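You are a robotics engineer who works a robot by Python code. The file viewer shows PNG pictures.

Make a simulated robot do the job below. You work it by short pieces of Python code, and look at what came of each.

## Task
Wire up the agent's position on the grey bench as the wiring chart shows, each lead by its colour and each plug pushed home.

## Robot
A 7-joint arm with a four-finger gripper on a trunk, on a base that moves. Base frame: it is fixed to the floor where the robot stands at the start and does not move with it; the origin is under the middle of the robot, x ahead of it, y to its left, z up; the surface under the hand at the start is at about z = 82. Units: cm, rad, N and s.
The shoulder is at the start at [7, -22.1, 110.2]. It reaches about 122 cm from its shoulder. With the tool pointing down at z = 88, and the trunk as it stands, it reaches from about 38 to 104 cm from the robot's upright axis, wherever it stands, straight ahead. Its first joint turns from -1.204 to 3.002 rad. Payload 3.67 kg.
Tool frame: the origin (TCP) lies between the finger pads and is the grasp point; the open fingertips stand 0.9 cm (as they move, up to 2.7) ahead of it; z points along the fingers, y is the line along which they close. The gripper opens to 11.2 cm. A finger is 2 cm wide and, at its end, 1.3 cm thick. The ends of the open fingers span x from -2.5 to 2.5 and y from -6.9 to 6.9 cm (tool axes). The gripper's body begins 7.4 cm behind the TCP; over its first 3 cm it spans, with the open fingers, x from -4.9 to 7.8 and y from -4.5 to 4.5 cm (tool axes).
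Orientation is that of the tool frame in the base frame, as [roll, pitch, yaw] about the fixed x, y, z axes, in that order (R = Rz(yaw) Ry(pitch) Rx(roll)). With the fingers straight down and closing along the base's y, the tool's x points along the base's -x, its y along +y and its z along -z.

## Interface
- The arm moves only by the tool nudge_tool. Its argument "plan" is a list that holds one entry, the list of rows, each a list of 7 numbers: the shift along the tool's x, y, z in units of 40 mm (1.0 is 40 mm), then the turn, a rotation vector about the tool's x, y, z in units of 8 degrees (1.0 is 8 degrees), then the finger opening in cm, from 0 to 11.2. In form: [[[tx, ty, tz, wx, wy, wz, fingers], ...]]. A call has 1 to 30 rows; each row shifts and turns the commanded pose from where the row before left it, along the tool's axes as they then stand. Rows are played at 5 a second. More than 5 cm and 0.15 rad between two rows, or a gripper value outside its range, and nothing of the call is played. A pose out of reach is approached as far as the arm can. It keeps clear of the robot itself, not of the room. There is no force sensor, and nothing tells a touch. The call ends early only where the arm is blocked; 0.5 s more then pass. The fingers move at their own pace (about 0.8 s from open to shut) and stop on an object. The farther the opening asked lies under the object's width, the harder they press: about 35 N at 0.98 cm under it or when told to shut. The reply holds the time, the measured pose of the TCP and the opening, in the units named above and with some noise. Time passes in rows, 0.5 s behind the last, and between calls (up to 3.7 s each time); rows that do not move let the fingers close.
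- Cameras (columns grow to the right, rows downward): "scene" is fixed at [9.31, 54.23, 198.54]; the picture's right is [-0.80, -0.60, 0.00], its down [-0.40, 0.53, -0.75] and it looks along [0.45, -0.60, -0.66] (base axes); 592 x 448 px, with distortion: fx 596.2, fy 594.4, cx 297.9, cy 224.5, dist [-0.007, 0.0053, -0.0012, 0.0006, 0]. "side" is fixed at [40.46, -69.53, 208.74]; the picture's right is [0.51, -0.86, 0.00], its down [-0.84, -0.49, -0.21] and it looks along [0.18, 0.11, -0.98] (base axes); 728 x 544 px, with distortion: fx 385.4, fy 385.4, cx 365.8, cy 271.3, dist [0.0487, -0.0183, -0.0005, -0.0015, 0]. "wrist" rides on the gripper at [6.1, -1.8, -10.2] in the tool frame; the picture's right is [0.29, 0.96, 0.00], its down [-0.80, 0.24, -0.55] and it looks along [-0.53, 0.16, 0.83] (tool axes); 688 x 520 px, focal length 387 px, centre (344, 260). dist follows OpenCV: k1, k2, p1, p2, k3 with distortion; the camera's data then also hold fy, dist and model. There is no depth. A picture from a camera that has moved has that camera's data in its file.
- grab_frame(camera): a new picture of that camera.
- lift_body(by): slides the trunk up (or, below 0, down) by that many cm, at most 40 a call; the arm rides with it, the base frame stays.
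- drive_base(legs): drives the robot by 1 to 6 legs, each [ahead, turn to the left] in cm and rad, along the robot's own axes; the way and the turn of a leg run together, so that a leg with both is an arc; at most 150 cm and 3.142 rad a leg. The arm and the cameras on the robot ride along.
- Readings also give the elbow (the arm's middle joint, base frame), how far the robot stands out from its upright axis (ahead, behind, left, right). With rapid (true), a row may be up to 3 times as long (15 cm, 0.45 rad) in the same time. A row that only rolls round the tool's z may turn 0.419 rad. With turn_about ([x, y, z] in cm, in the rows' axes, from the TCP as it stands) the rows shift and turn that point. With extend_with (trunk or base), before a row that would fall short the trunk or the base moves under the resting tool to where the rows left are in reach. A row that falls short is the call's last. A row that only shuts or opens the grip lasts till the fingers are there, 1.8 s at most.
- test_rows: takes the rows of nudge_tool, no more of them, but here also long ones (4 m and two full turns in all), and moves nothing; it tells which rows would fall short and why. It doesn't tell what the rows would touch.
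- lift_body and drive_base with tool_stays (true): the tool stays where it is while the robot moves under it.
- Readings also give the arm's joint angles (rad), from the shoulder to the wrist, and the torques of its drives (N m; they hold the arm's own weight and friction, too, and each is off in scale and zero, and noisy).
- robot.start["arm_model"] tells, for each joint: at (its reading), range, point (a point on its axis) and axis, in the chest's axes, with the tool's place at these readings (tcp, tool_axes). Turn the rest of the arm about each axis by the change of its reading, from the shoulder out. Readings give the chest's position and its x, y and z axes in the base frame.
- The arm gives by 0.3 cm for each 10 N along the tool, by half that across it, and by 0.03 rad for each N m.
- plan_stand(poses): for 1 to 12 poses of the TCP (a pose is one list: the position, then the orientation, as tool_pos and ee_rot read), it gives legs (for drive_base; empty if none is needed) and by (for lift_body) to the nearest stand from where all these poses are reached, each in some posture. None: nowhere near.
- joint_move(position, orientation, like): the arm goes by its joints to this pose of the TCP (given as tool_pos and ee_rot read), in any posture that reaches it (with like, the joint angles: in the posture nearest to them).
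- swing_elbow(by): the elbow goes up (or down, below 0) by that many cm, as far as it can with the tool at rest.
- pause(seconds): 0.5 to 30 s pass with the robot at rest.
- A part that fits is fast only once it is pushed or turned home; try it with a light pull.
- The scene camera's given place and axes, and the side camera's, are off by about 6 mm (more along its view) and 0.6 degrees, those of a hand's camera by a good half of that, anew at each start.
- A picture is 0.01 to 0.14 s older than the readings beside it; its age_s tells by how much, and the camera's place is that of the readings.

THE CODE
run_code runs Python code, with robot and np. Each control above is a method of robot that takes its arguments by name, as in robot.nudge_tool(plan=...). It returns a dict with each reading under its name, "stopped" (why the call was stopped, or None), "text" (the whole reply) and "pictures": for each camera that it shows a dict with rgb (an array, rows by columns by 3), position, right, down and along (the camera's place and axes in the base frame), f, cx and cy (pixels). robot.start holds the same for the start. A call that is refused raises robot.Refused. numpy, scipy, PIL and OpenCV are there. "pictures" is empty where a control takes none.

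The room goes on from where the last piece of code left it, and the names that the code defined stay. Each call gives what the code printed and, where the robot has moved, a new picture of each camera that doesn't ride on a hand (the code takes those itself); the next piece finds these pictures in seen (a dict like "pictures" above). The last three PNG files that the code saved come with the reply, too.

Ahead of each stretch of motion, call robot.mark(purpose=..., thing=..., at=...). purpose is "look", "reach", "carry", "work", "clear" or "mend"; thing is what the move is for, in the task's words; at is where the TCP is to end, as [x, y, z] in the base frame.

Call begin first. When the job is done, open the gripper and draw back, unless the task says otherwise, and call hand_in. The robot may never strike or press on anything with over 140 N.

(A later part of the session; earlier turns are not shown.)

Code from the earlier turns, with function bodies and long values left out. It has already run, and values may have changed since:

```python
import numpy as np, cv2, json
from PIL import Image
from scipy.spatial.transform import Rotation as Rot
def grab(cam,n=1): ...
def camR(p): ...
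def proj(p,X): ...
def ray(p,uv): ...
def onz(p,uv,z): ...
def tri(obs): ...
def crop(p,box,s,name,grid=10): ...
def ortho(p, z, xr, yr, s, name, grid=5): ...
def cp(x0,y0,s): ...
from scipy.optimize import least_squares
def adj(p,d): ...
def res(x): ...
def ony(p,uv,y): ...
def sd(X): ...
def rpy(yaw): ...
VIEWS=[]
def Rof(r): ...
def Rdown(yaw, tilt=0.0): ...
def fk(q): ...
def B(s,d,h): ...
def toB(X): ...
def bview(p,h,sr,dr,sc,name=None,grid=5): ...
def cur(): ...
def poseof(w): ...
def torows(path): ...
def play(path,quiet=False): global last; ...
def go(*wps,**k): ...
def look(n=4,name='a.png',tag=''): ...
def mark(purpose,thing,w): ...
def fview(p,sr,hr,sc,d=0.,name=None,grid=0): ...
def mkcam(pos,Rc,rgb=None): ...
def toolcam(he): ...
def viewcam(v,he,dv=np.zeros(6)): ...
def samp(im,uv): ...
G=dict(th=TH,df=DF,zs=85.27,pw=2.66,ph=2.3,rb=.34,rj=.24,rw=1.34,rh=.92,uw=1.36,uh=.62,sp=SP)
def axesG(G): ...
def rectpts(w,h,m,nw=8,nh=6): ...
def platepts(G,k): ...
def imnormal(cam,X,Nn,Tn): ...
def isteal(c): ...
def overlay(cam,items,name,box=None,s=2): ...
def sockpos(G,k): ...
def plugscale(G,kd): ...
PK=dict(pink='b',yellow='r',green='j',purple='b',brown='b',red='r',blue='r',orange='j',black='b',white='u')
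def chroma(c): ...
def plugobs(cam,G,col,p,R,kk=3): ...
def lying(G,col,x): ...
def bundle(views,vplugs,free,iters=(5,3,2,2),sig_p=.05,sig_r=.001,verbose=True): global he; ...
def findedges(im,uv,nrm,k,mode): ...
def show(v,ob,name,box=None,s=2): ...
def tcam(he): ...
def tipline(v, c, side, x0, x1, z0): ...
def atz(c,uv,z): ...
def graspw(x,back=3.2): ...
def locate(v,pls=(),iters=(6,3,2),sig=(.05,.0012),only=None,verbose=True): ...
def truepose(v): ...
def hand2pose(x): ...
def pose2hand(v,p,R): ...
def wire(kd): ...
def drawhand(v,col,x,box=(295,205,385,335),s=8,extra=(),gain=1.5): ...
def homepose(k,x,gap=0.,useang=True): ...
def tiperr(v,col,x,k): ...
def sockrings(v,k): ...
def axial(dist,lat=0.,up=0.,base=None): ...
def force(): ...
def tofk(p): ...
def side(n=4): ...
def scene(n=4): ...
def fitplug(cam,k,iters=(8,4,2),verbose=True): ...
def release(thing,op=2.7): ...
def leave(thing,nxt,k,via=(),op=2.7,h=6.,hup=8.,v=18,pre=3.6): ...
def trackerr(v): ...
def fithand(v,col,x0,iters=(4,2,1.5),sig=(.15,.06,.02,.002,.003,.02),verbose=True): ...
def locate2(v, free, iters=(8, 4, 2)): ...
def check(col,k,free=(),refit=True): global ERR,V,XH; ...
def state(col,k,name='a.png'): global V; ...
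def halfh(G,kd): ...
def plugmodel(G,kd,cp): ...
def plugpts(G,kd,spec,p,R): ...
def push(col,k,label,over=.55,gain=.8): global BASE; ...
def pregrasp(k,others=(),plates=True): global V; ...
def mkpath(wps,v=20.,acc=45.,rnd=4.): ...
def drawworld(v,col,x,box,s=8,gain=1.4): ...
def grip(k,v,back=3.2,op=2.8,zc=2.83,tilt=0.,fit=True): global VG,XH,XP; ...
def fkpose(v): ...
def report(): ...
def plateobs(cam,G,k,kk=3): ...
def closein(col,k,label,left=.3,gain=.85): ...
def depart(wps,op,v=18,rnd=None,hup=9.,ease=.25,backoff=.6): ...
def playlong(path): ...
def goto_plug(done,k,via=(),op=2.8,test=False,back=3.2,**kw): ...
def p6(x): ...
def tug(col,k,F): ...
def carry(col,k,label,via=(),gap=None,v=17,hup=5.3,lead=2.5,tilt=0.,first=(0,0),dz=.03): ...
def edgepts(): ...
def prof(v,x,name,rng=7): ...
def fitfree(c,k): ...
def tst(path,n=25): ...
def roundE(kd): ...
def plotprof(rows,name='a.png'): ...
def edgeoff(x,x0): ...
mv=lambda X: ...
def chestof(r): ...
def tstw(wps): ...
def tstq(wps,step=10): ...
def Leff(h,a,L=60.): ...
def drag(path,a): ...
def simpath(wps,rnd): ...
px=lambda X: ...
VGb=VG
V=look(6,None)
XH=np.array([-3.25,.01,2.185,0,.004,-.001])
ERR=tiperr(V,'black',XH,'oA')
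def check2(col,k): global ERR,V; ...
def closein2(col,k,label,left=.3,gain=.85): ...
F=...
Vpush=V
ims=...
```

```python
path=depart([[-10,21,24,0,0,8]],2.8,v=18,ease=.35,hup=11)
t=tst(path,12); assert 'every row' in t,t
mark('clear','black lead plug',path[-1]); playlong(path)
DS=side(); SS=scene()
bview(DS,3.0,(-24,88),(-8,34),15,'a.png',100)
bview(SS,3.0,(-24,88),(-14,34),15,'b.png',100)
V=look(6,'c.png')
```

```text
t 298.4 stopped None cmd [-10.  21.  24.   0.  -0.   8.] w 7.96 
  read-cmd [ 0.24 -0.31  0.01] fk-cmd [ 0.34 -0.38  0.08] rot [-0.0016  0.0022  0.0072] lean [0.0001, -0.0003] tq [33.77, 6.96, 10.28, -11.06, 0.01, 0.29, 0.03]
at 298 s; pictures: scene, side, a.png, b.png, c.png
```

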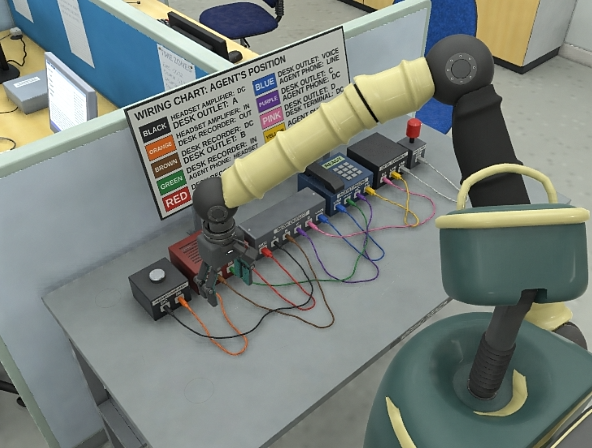

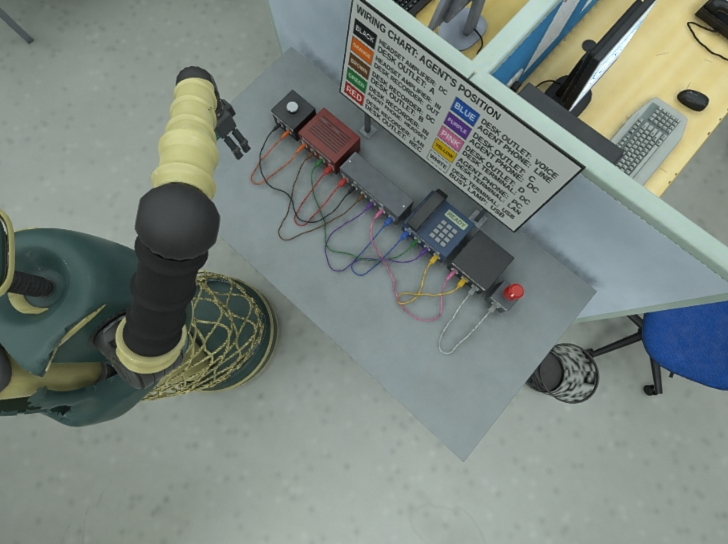

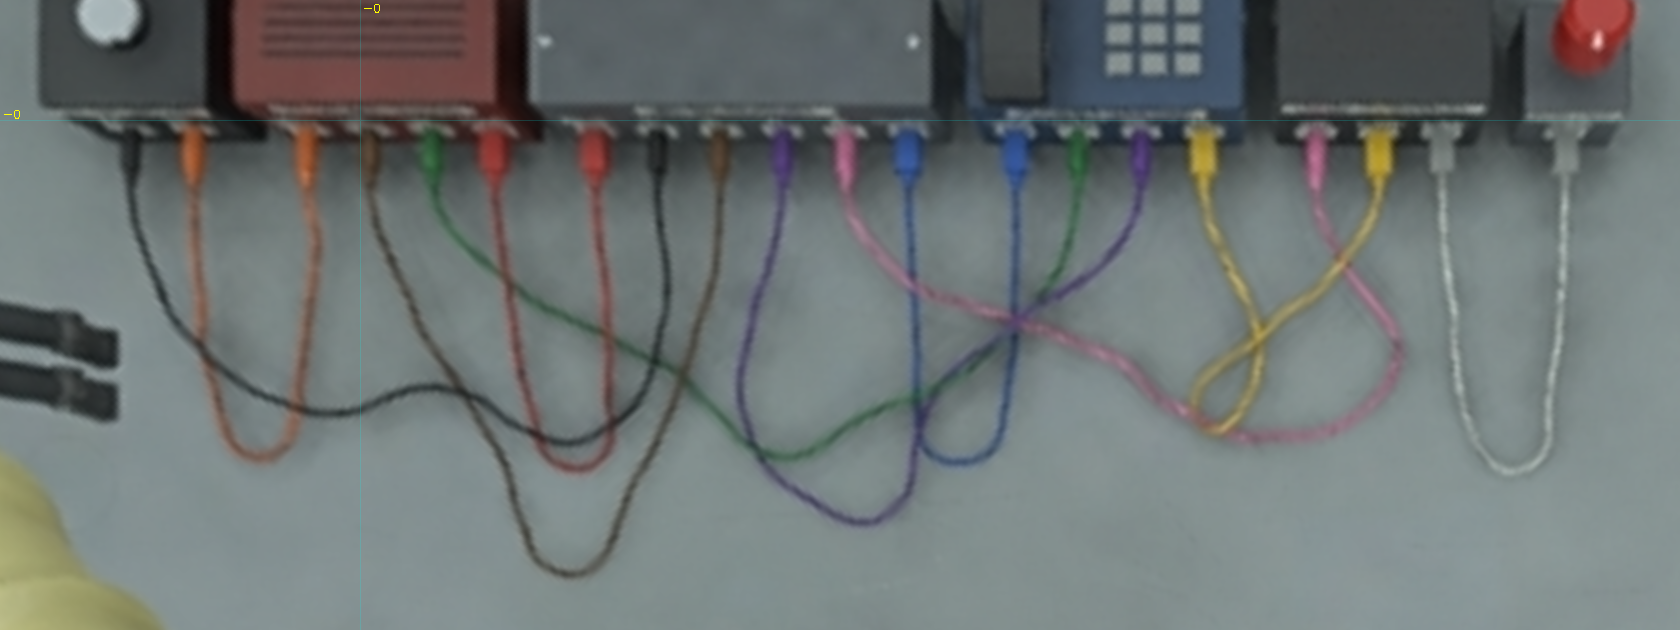

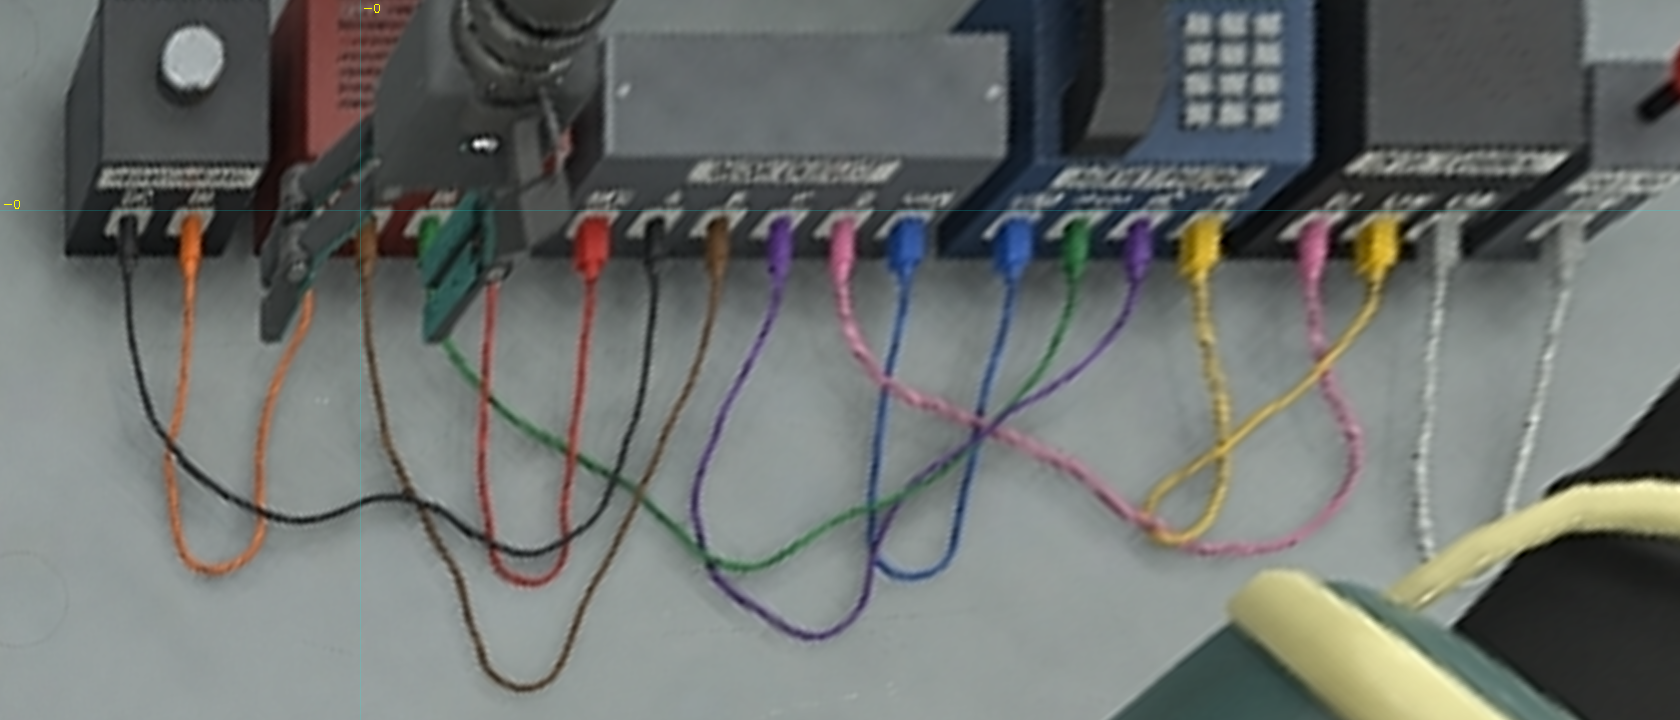

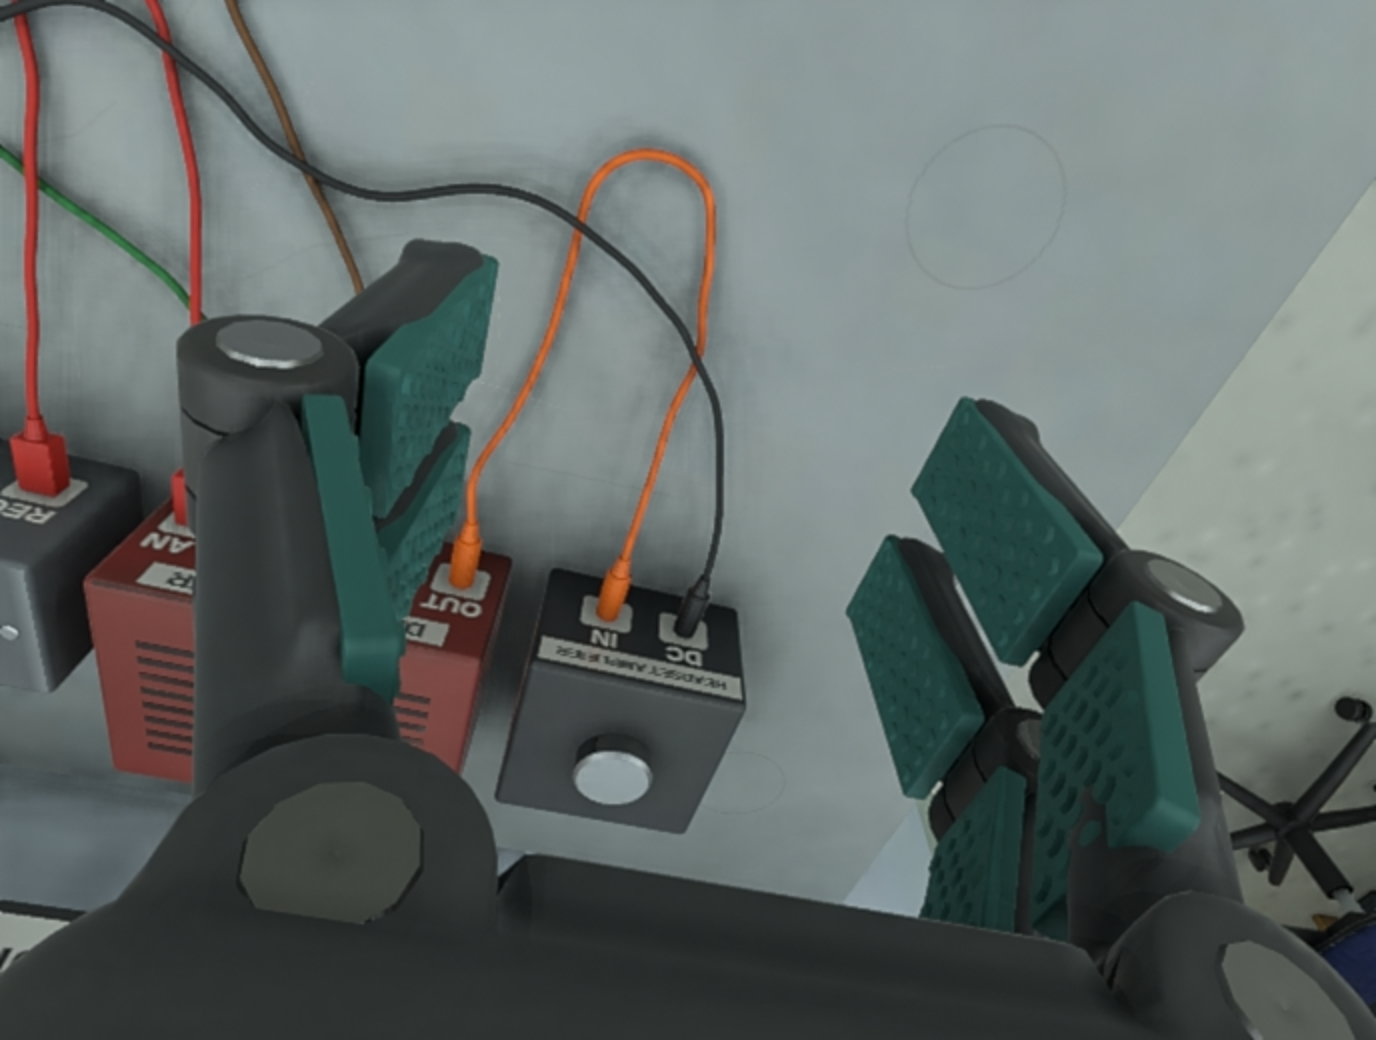

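```python
chart={'black':('aDC','oA'),'orange':('aIN','rOUT'),'brown':('rDC','oB'),'green':('rIN','pHEAD'),'red':('rLAN','oREC'),'blue':('oVOICE','pLINE'),'purple':('oC','pDC'),'pink':('oD','tDC'),'yellow':('pPC','tLAN'),'white':('tUSB','lUSB')}
n_,t_=axesG(G); R0=Rot.from_euler('z',G['th']).as_matrix()
def gapfit(c,col,k):
    x=np.zeros(2); pose=lambda x:(sockpos(G,k)-n_*x[0]+t_*x[1],R0)
    for kk in (2,1.5):
        spec,ok,uv,nr=plugobs(c,G,col,*pose(x),kk)
        if ok.sum()<6: return None
        f=lambda x:np.r_[(((proj(c,plugpts(G,PK[col],spec,*pose(x)))-uv)*nr).sum(1))[ok]/.3,x/1.]
        x=least_squares(f,x,loss='soft_l1').x
    return np.round(x,2).tolist(),int(ok.sum())
for col,ks in chart.items():
    for k in ks: print(col,k,'side',gapfit(DS,col,k),'scene',gapfit(SS,col,k))
Image.fromarray(DS['rgb'][0:240,330:600]).rotate(36,Image.BICUBIC,expand=True).resize((1440,1410),Image.BICUBIC).crop((0,300,1440,1100)).save('a.png')
d_=np.abs(DS['rgb'].astype(float)-robot.start['pictures']['side']['rgb'].astype(float)).max(2)
Image.fromarray(np.hstack([robot.start['pictures']['side']['rgb'],np.repeat(np.clip(d_*3,0,255)[...,None],3,2).astype(np.uint8)])).save('b.png')
d_=np.abs(SS['rgb'].astype(float)-robot.start['pictures']['scene']['rgb'].astype(float)).max(2)
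Image.fromarray(np.hstack([robot.start['pictures']['scene']['rgb'],np.repeat(np.clip(d_*3,0,255)[...,None],3,2).astype(np.uint8)])).save('c.png')
```

```text
black aDC side ([0.27, 0.17], 41) scene ([0.23, 0.02], 27)
black oA side ([0.2, 0.1], 43) scene ([0.25, -0.09], 28)
orange aIN side ([0.18, 0.1], 43) scene ([0.32, 0.03], 43)
orange rOUT side ([0.27, 0.12], 43) scene None
brown rDC side ([0.32, 0.15], 32) scene ([0.08, 0.01], 20)
brown oB side ([0.2, 0.03], 43) scene ([0.29, -0.04], 43)
green rIN side ([0.16, 0.11], 43) scene ([0.28, -0.03], 22)
green pHEAD side ([0.17, -0.04], 43) scene ([0.26, -0.05], 43)
red rLAN side ([0.25, 0.03], 47) scene None
red oREC side ([0.18, 0.06], 47) scene ([0.25, -0.02], 46)
blue oVOICE side ([0.13, 0.01], 47) scene ([0.24, -0.01], 46)
blue pLINE side ([0.17, -0.01], 45) scene ([0.26, -0.03], 46)
purple oC side ([0.2, 0.02], 43) scene ([0.32, -0.04], 43)
purple pDC side ([0.23, -0.04], 43) scene ([0.35, -0.09], 43)
pink oD side ([0.24, 0.05], 43) scene ([0.37, -0.08], 43)
pink tDC side ([0.23, -0.06], 43) scene ([0.27, -0.09], 43)
yellow pPC side ([0.07, -0.04], 47) scene ([0.2, -0.15], 46)
yellow tLAN side ([0.04, -0.03], 47) scene ([0.2, -0.07], 47)
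white tUSB side ([-0.51, -0.02], 38) scene ([-0.35, 0.05], 36)
white lUSB side ([-0.45, -0.03], 43) scene ([-0.24, -0.11], 32)
at 298 s; pictures: a.png, b.png, c.png
```

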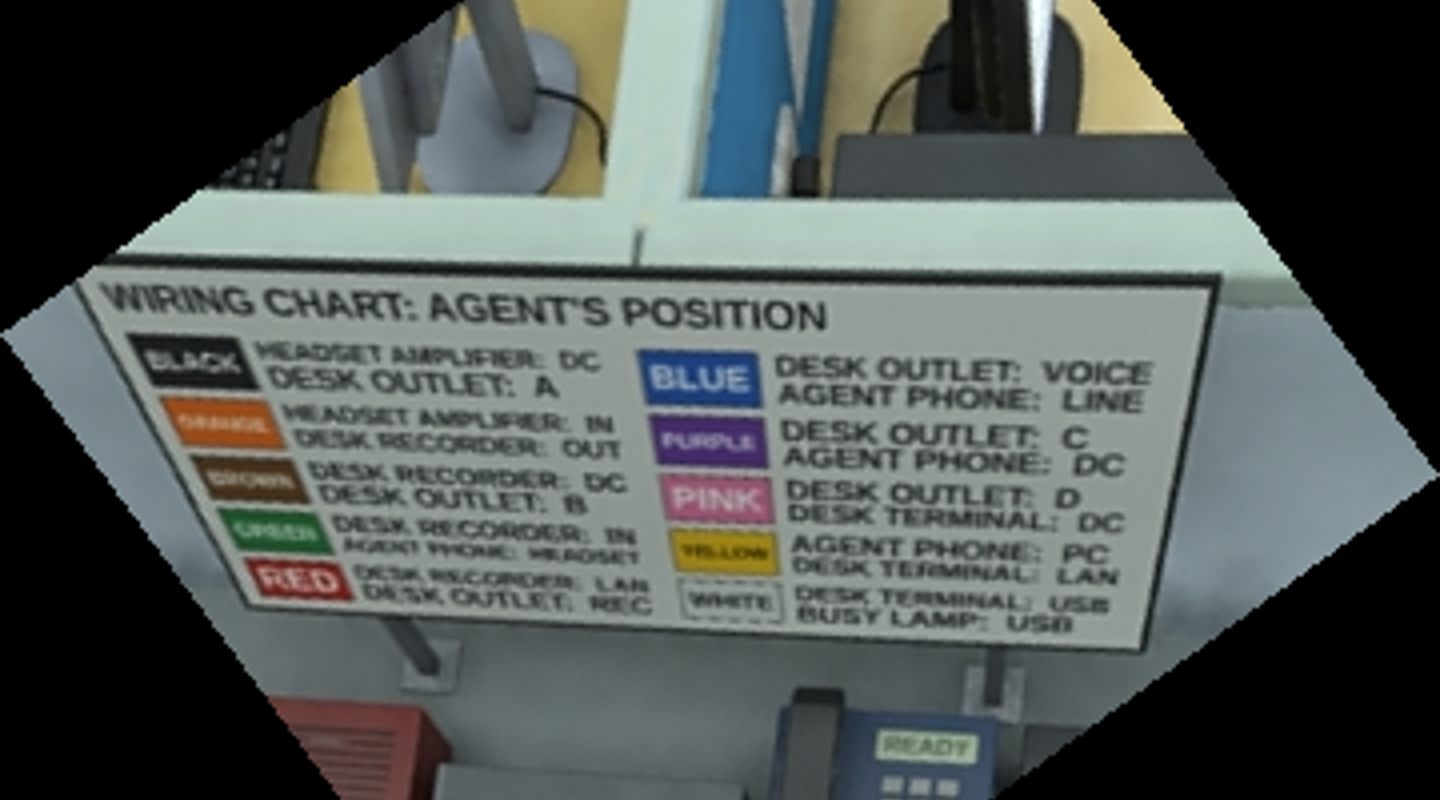

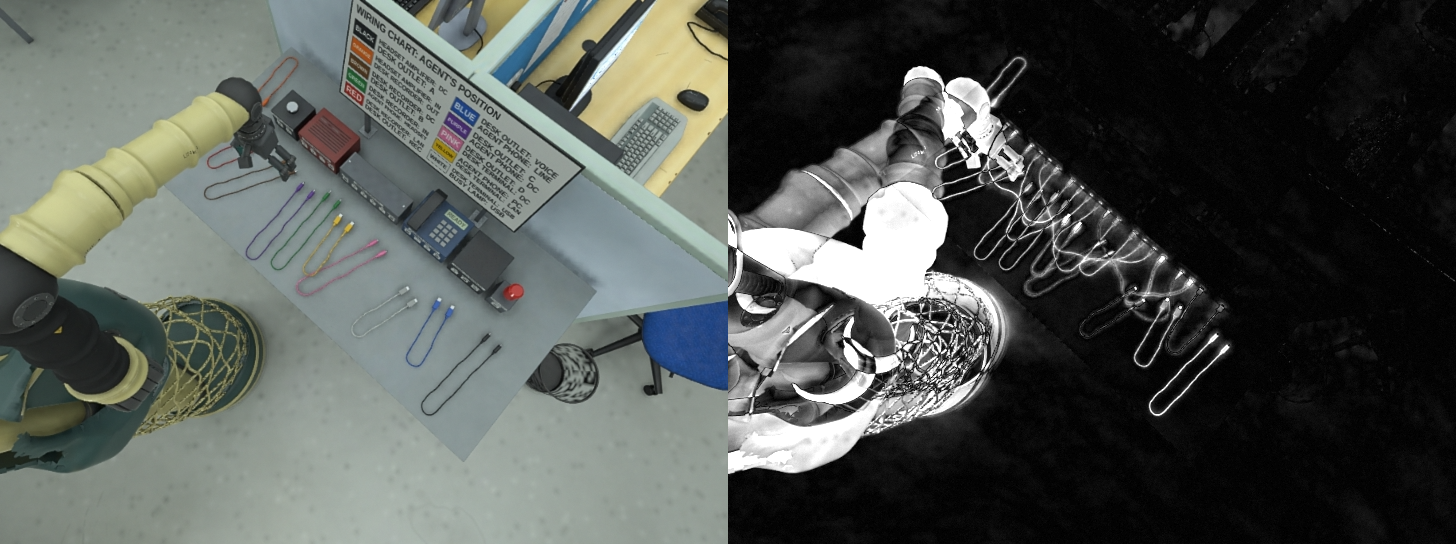

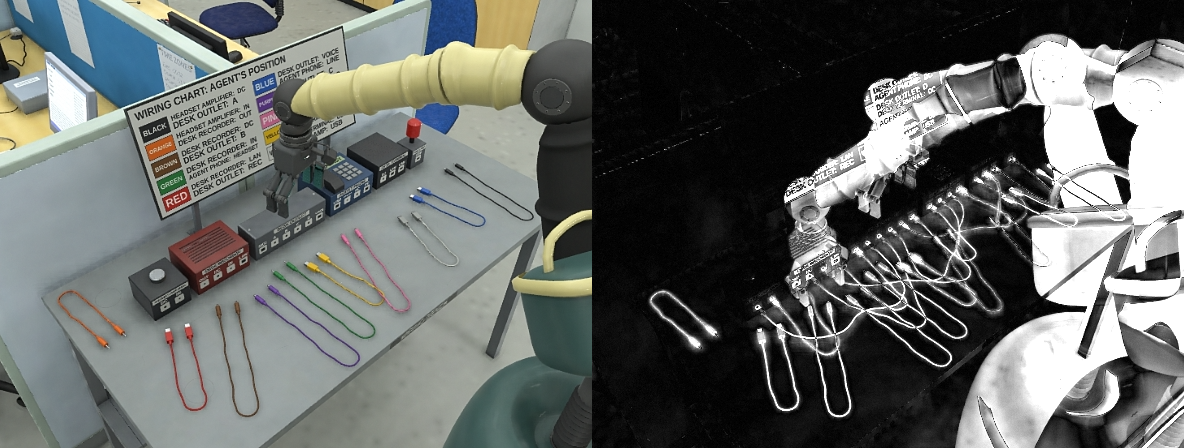

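```python
from PIL import Image
for cam in ['scene','side','wrist']:
    r = robot.grab_frame(camera=cam)
    im = Image.fromarray(r['pictures'][cam]['rgb'])
    im = im.resize((im.width*2, im.height*2), Image.LANCZOS)
    im.save(f'final_{cam}.png')
print(r['text'][:800])
```

```text
taken
at 298 s; pictures: final_scene.png, final_side.png, final_wrist.png
```

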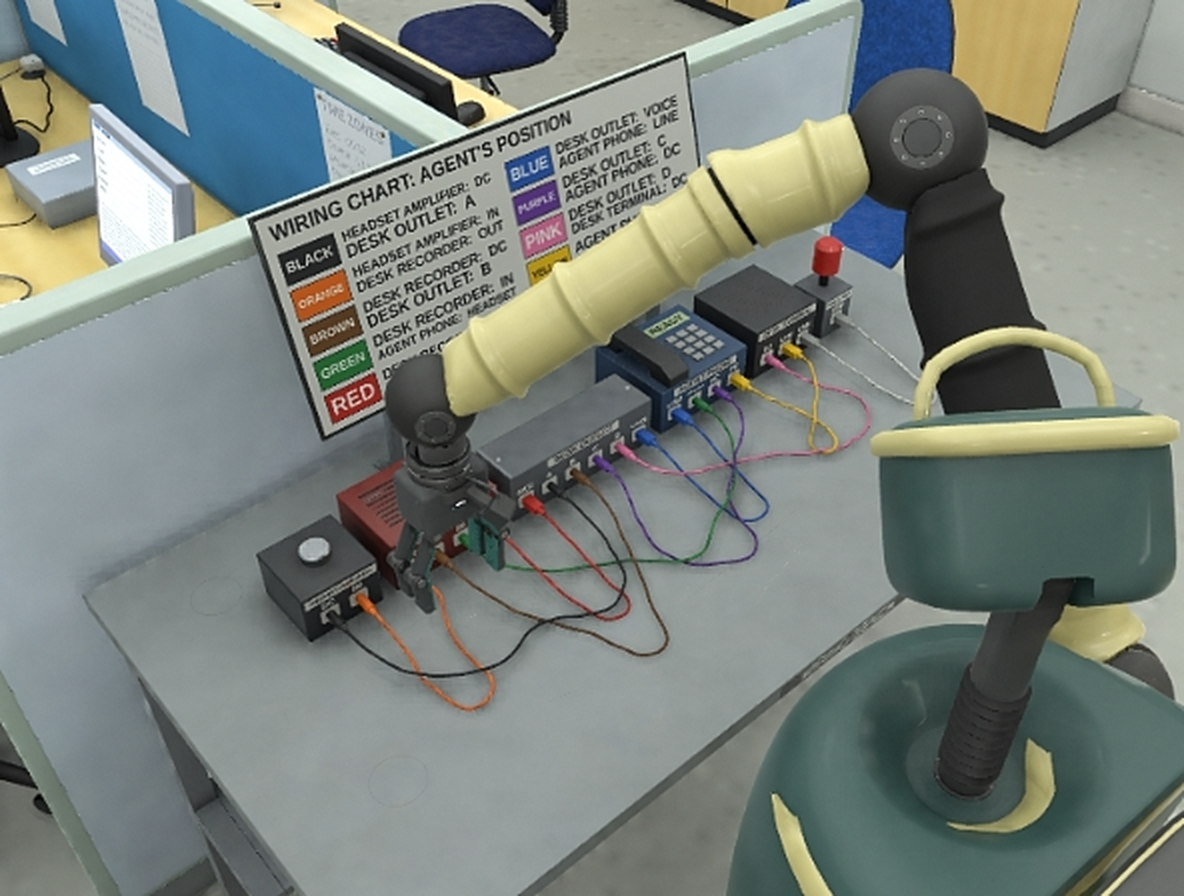

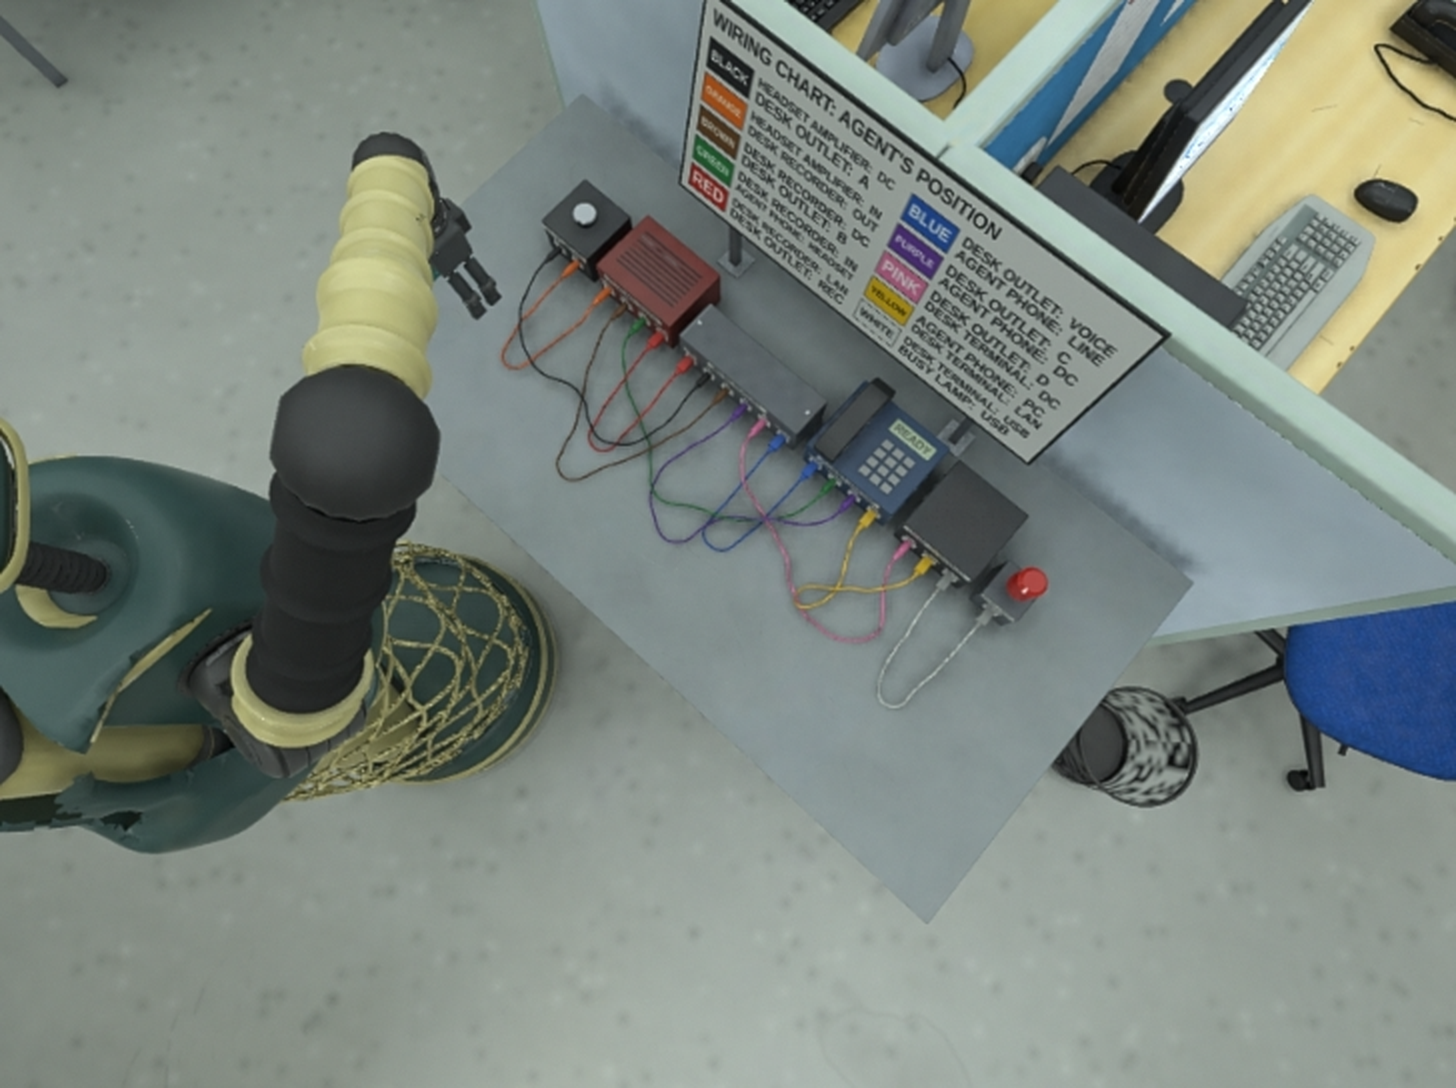

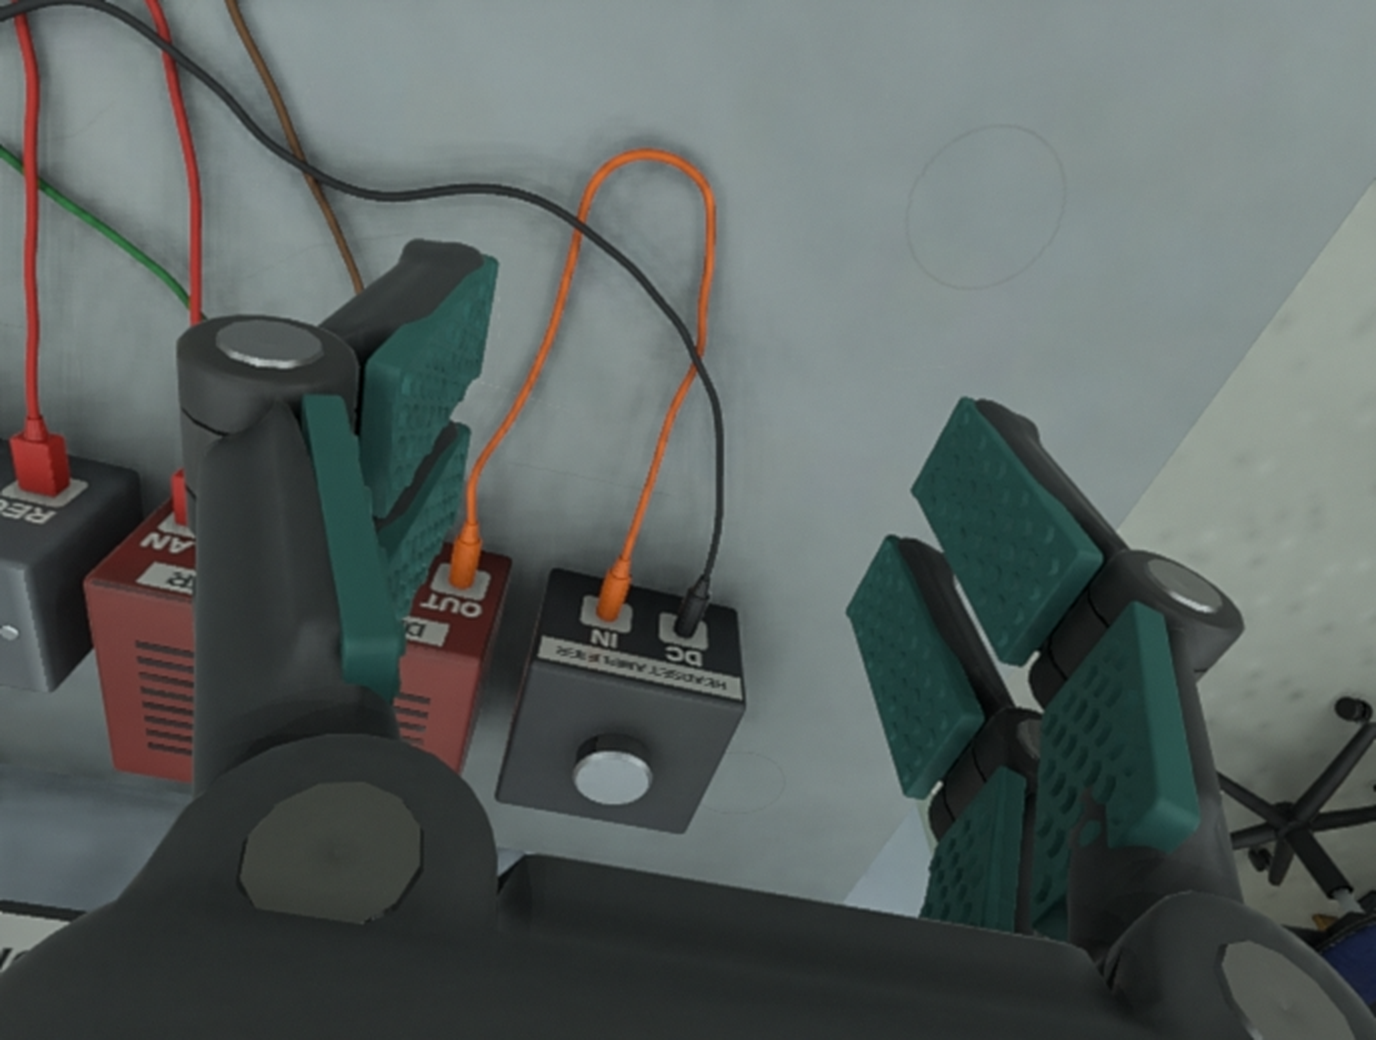

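Request:
hand_in()

```text
Handed in.
```

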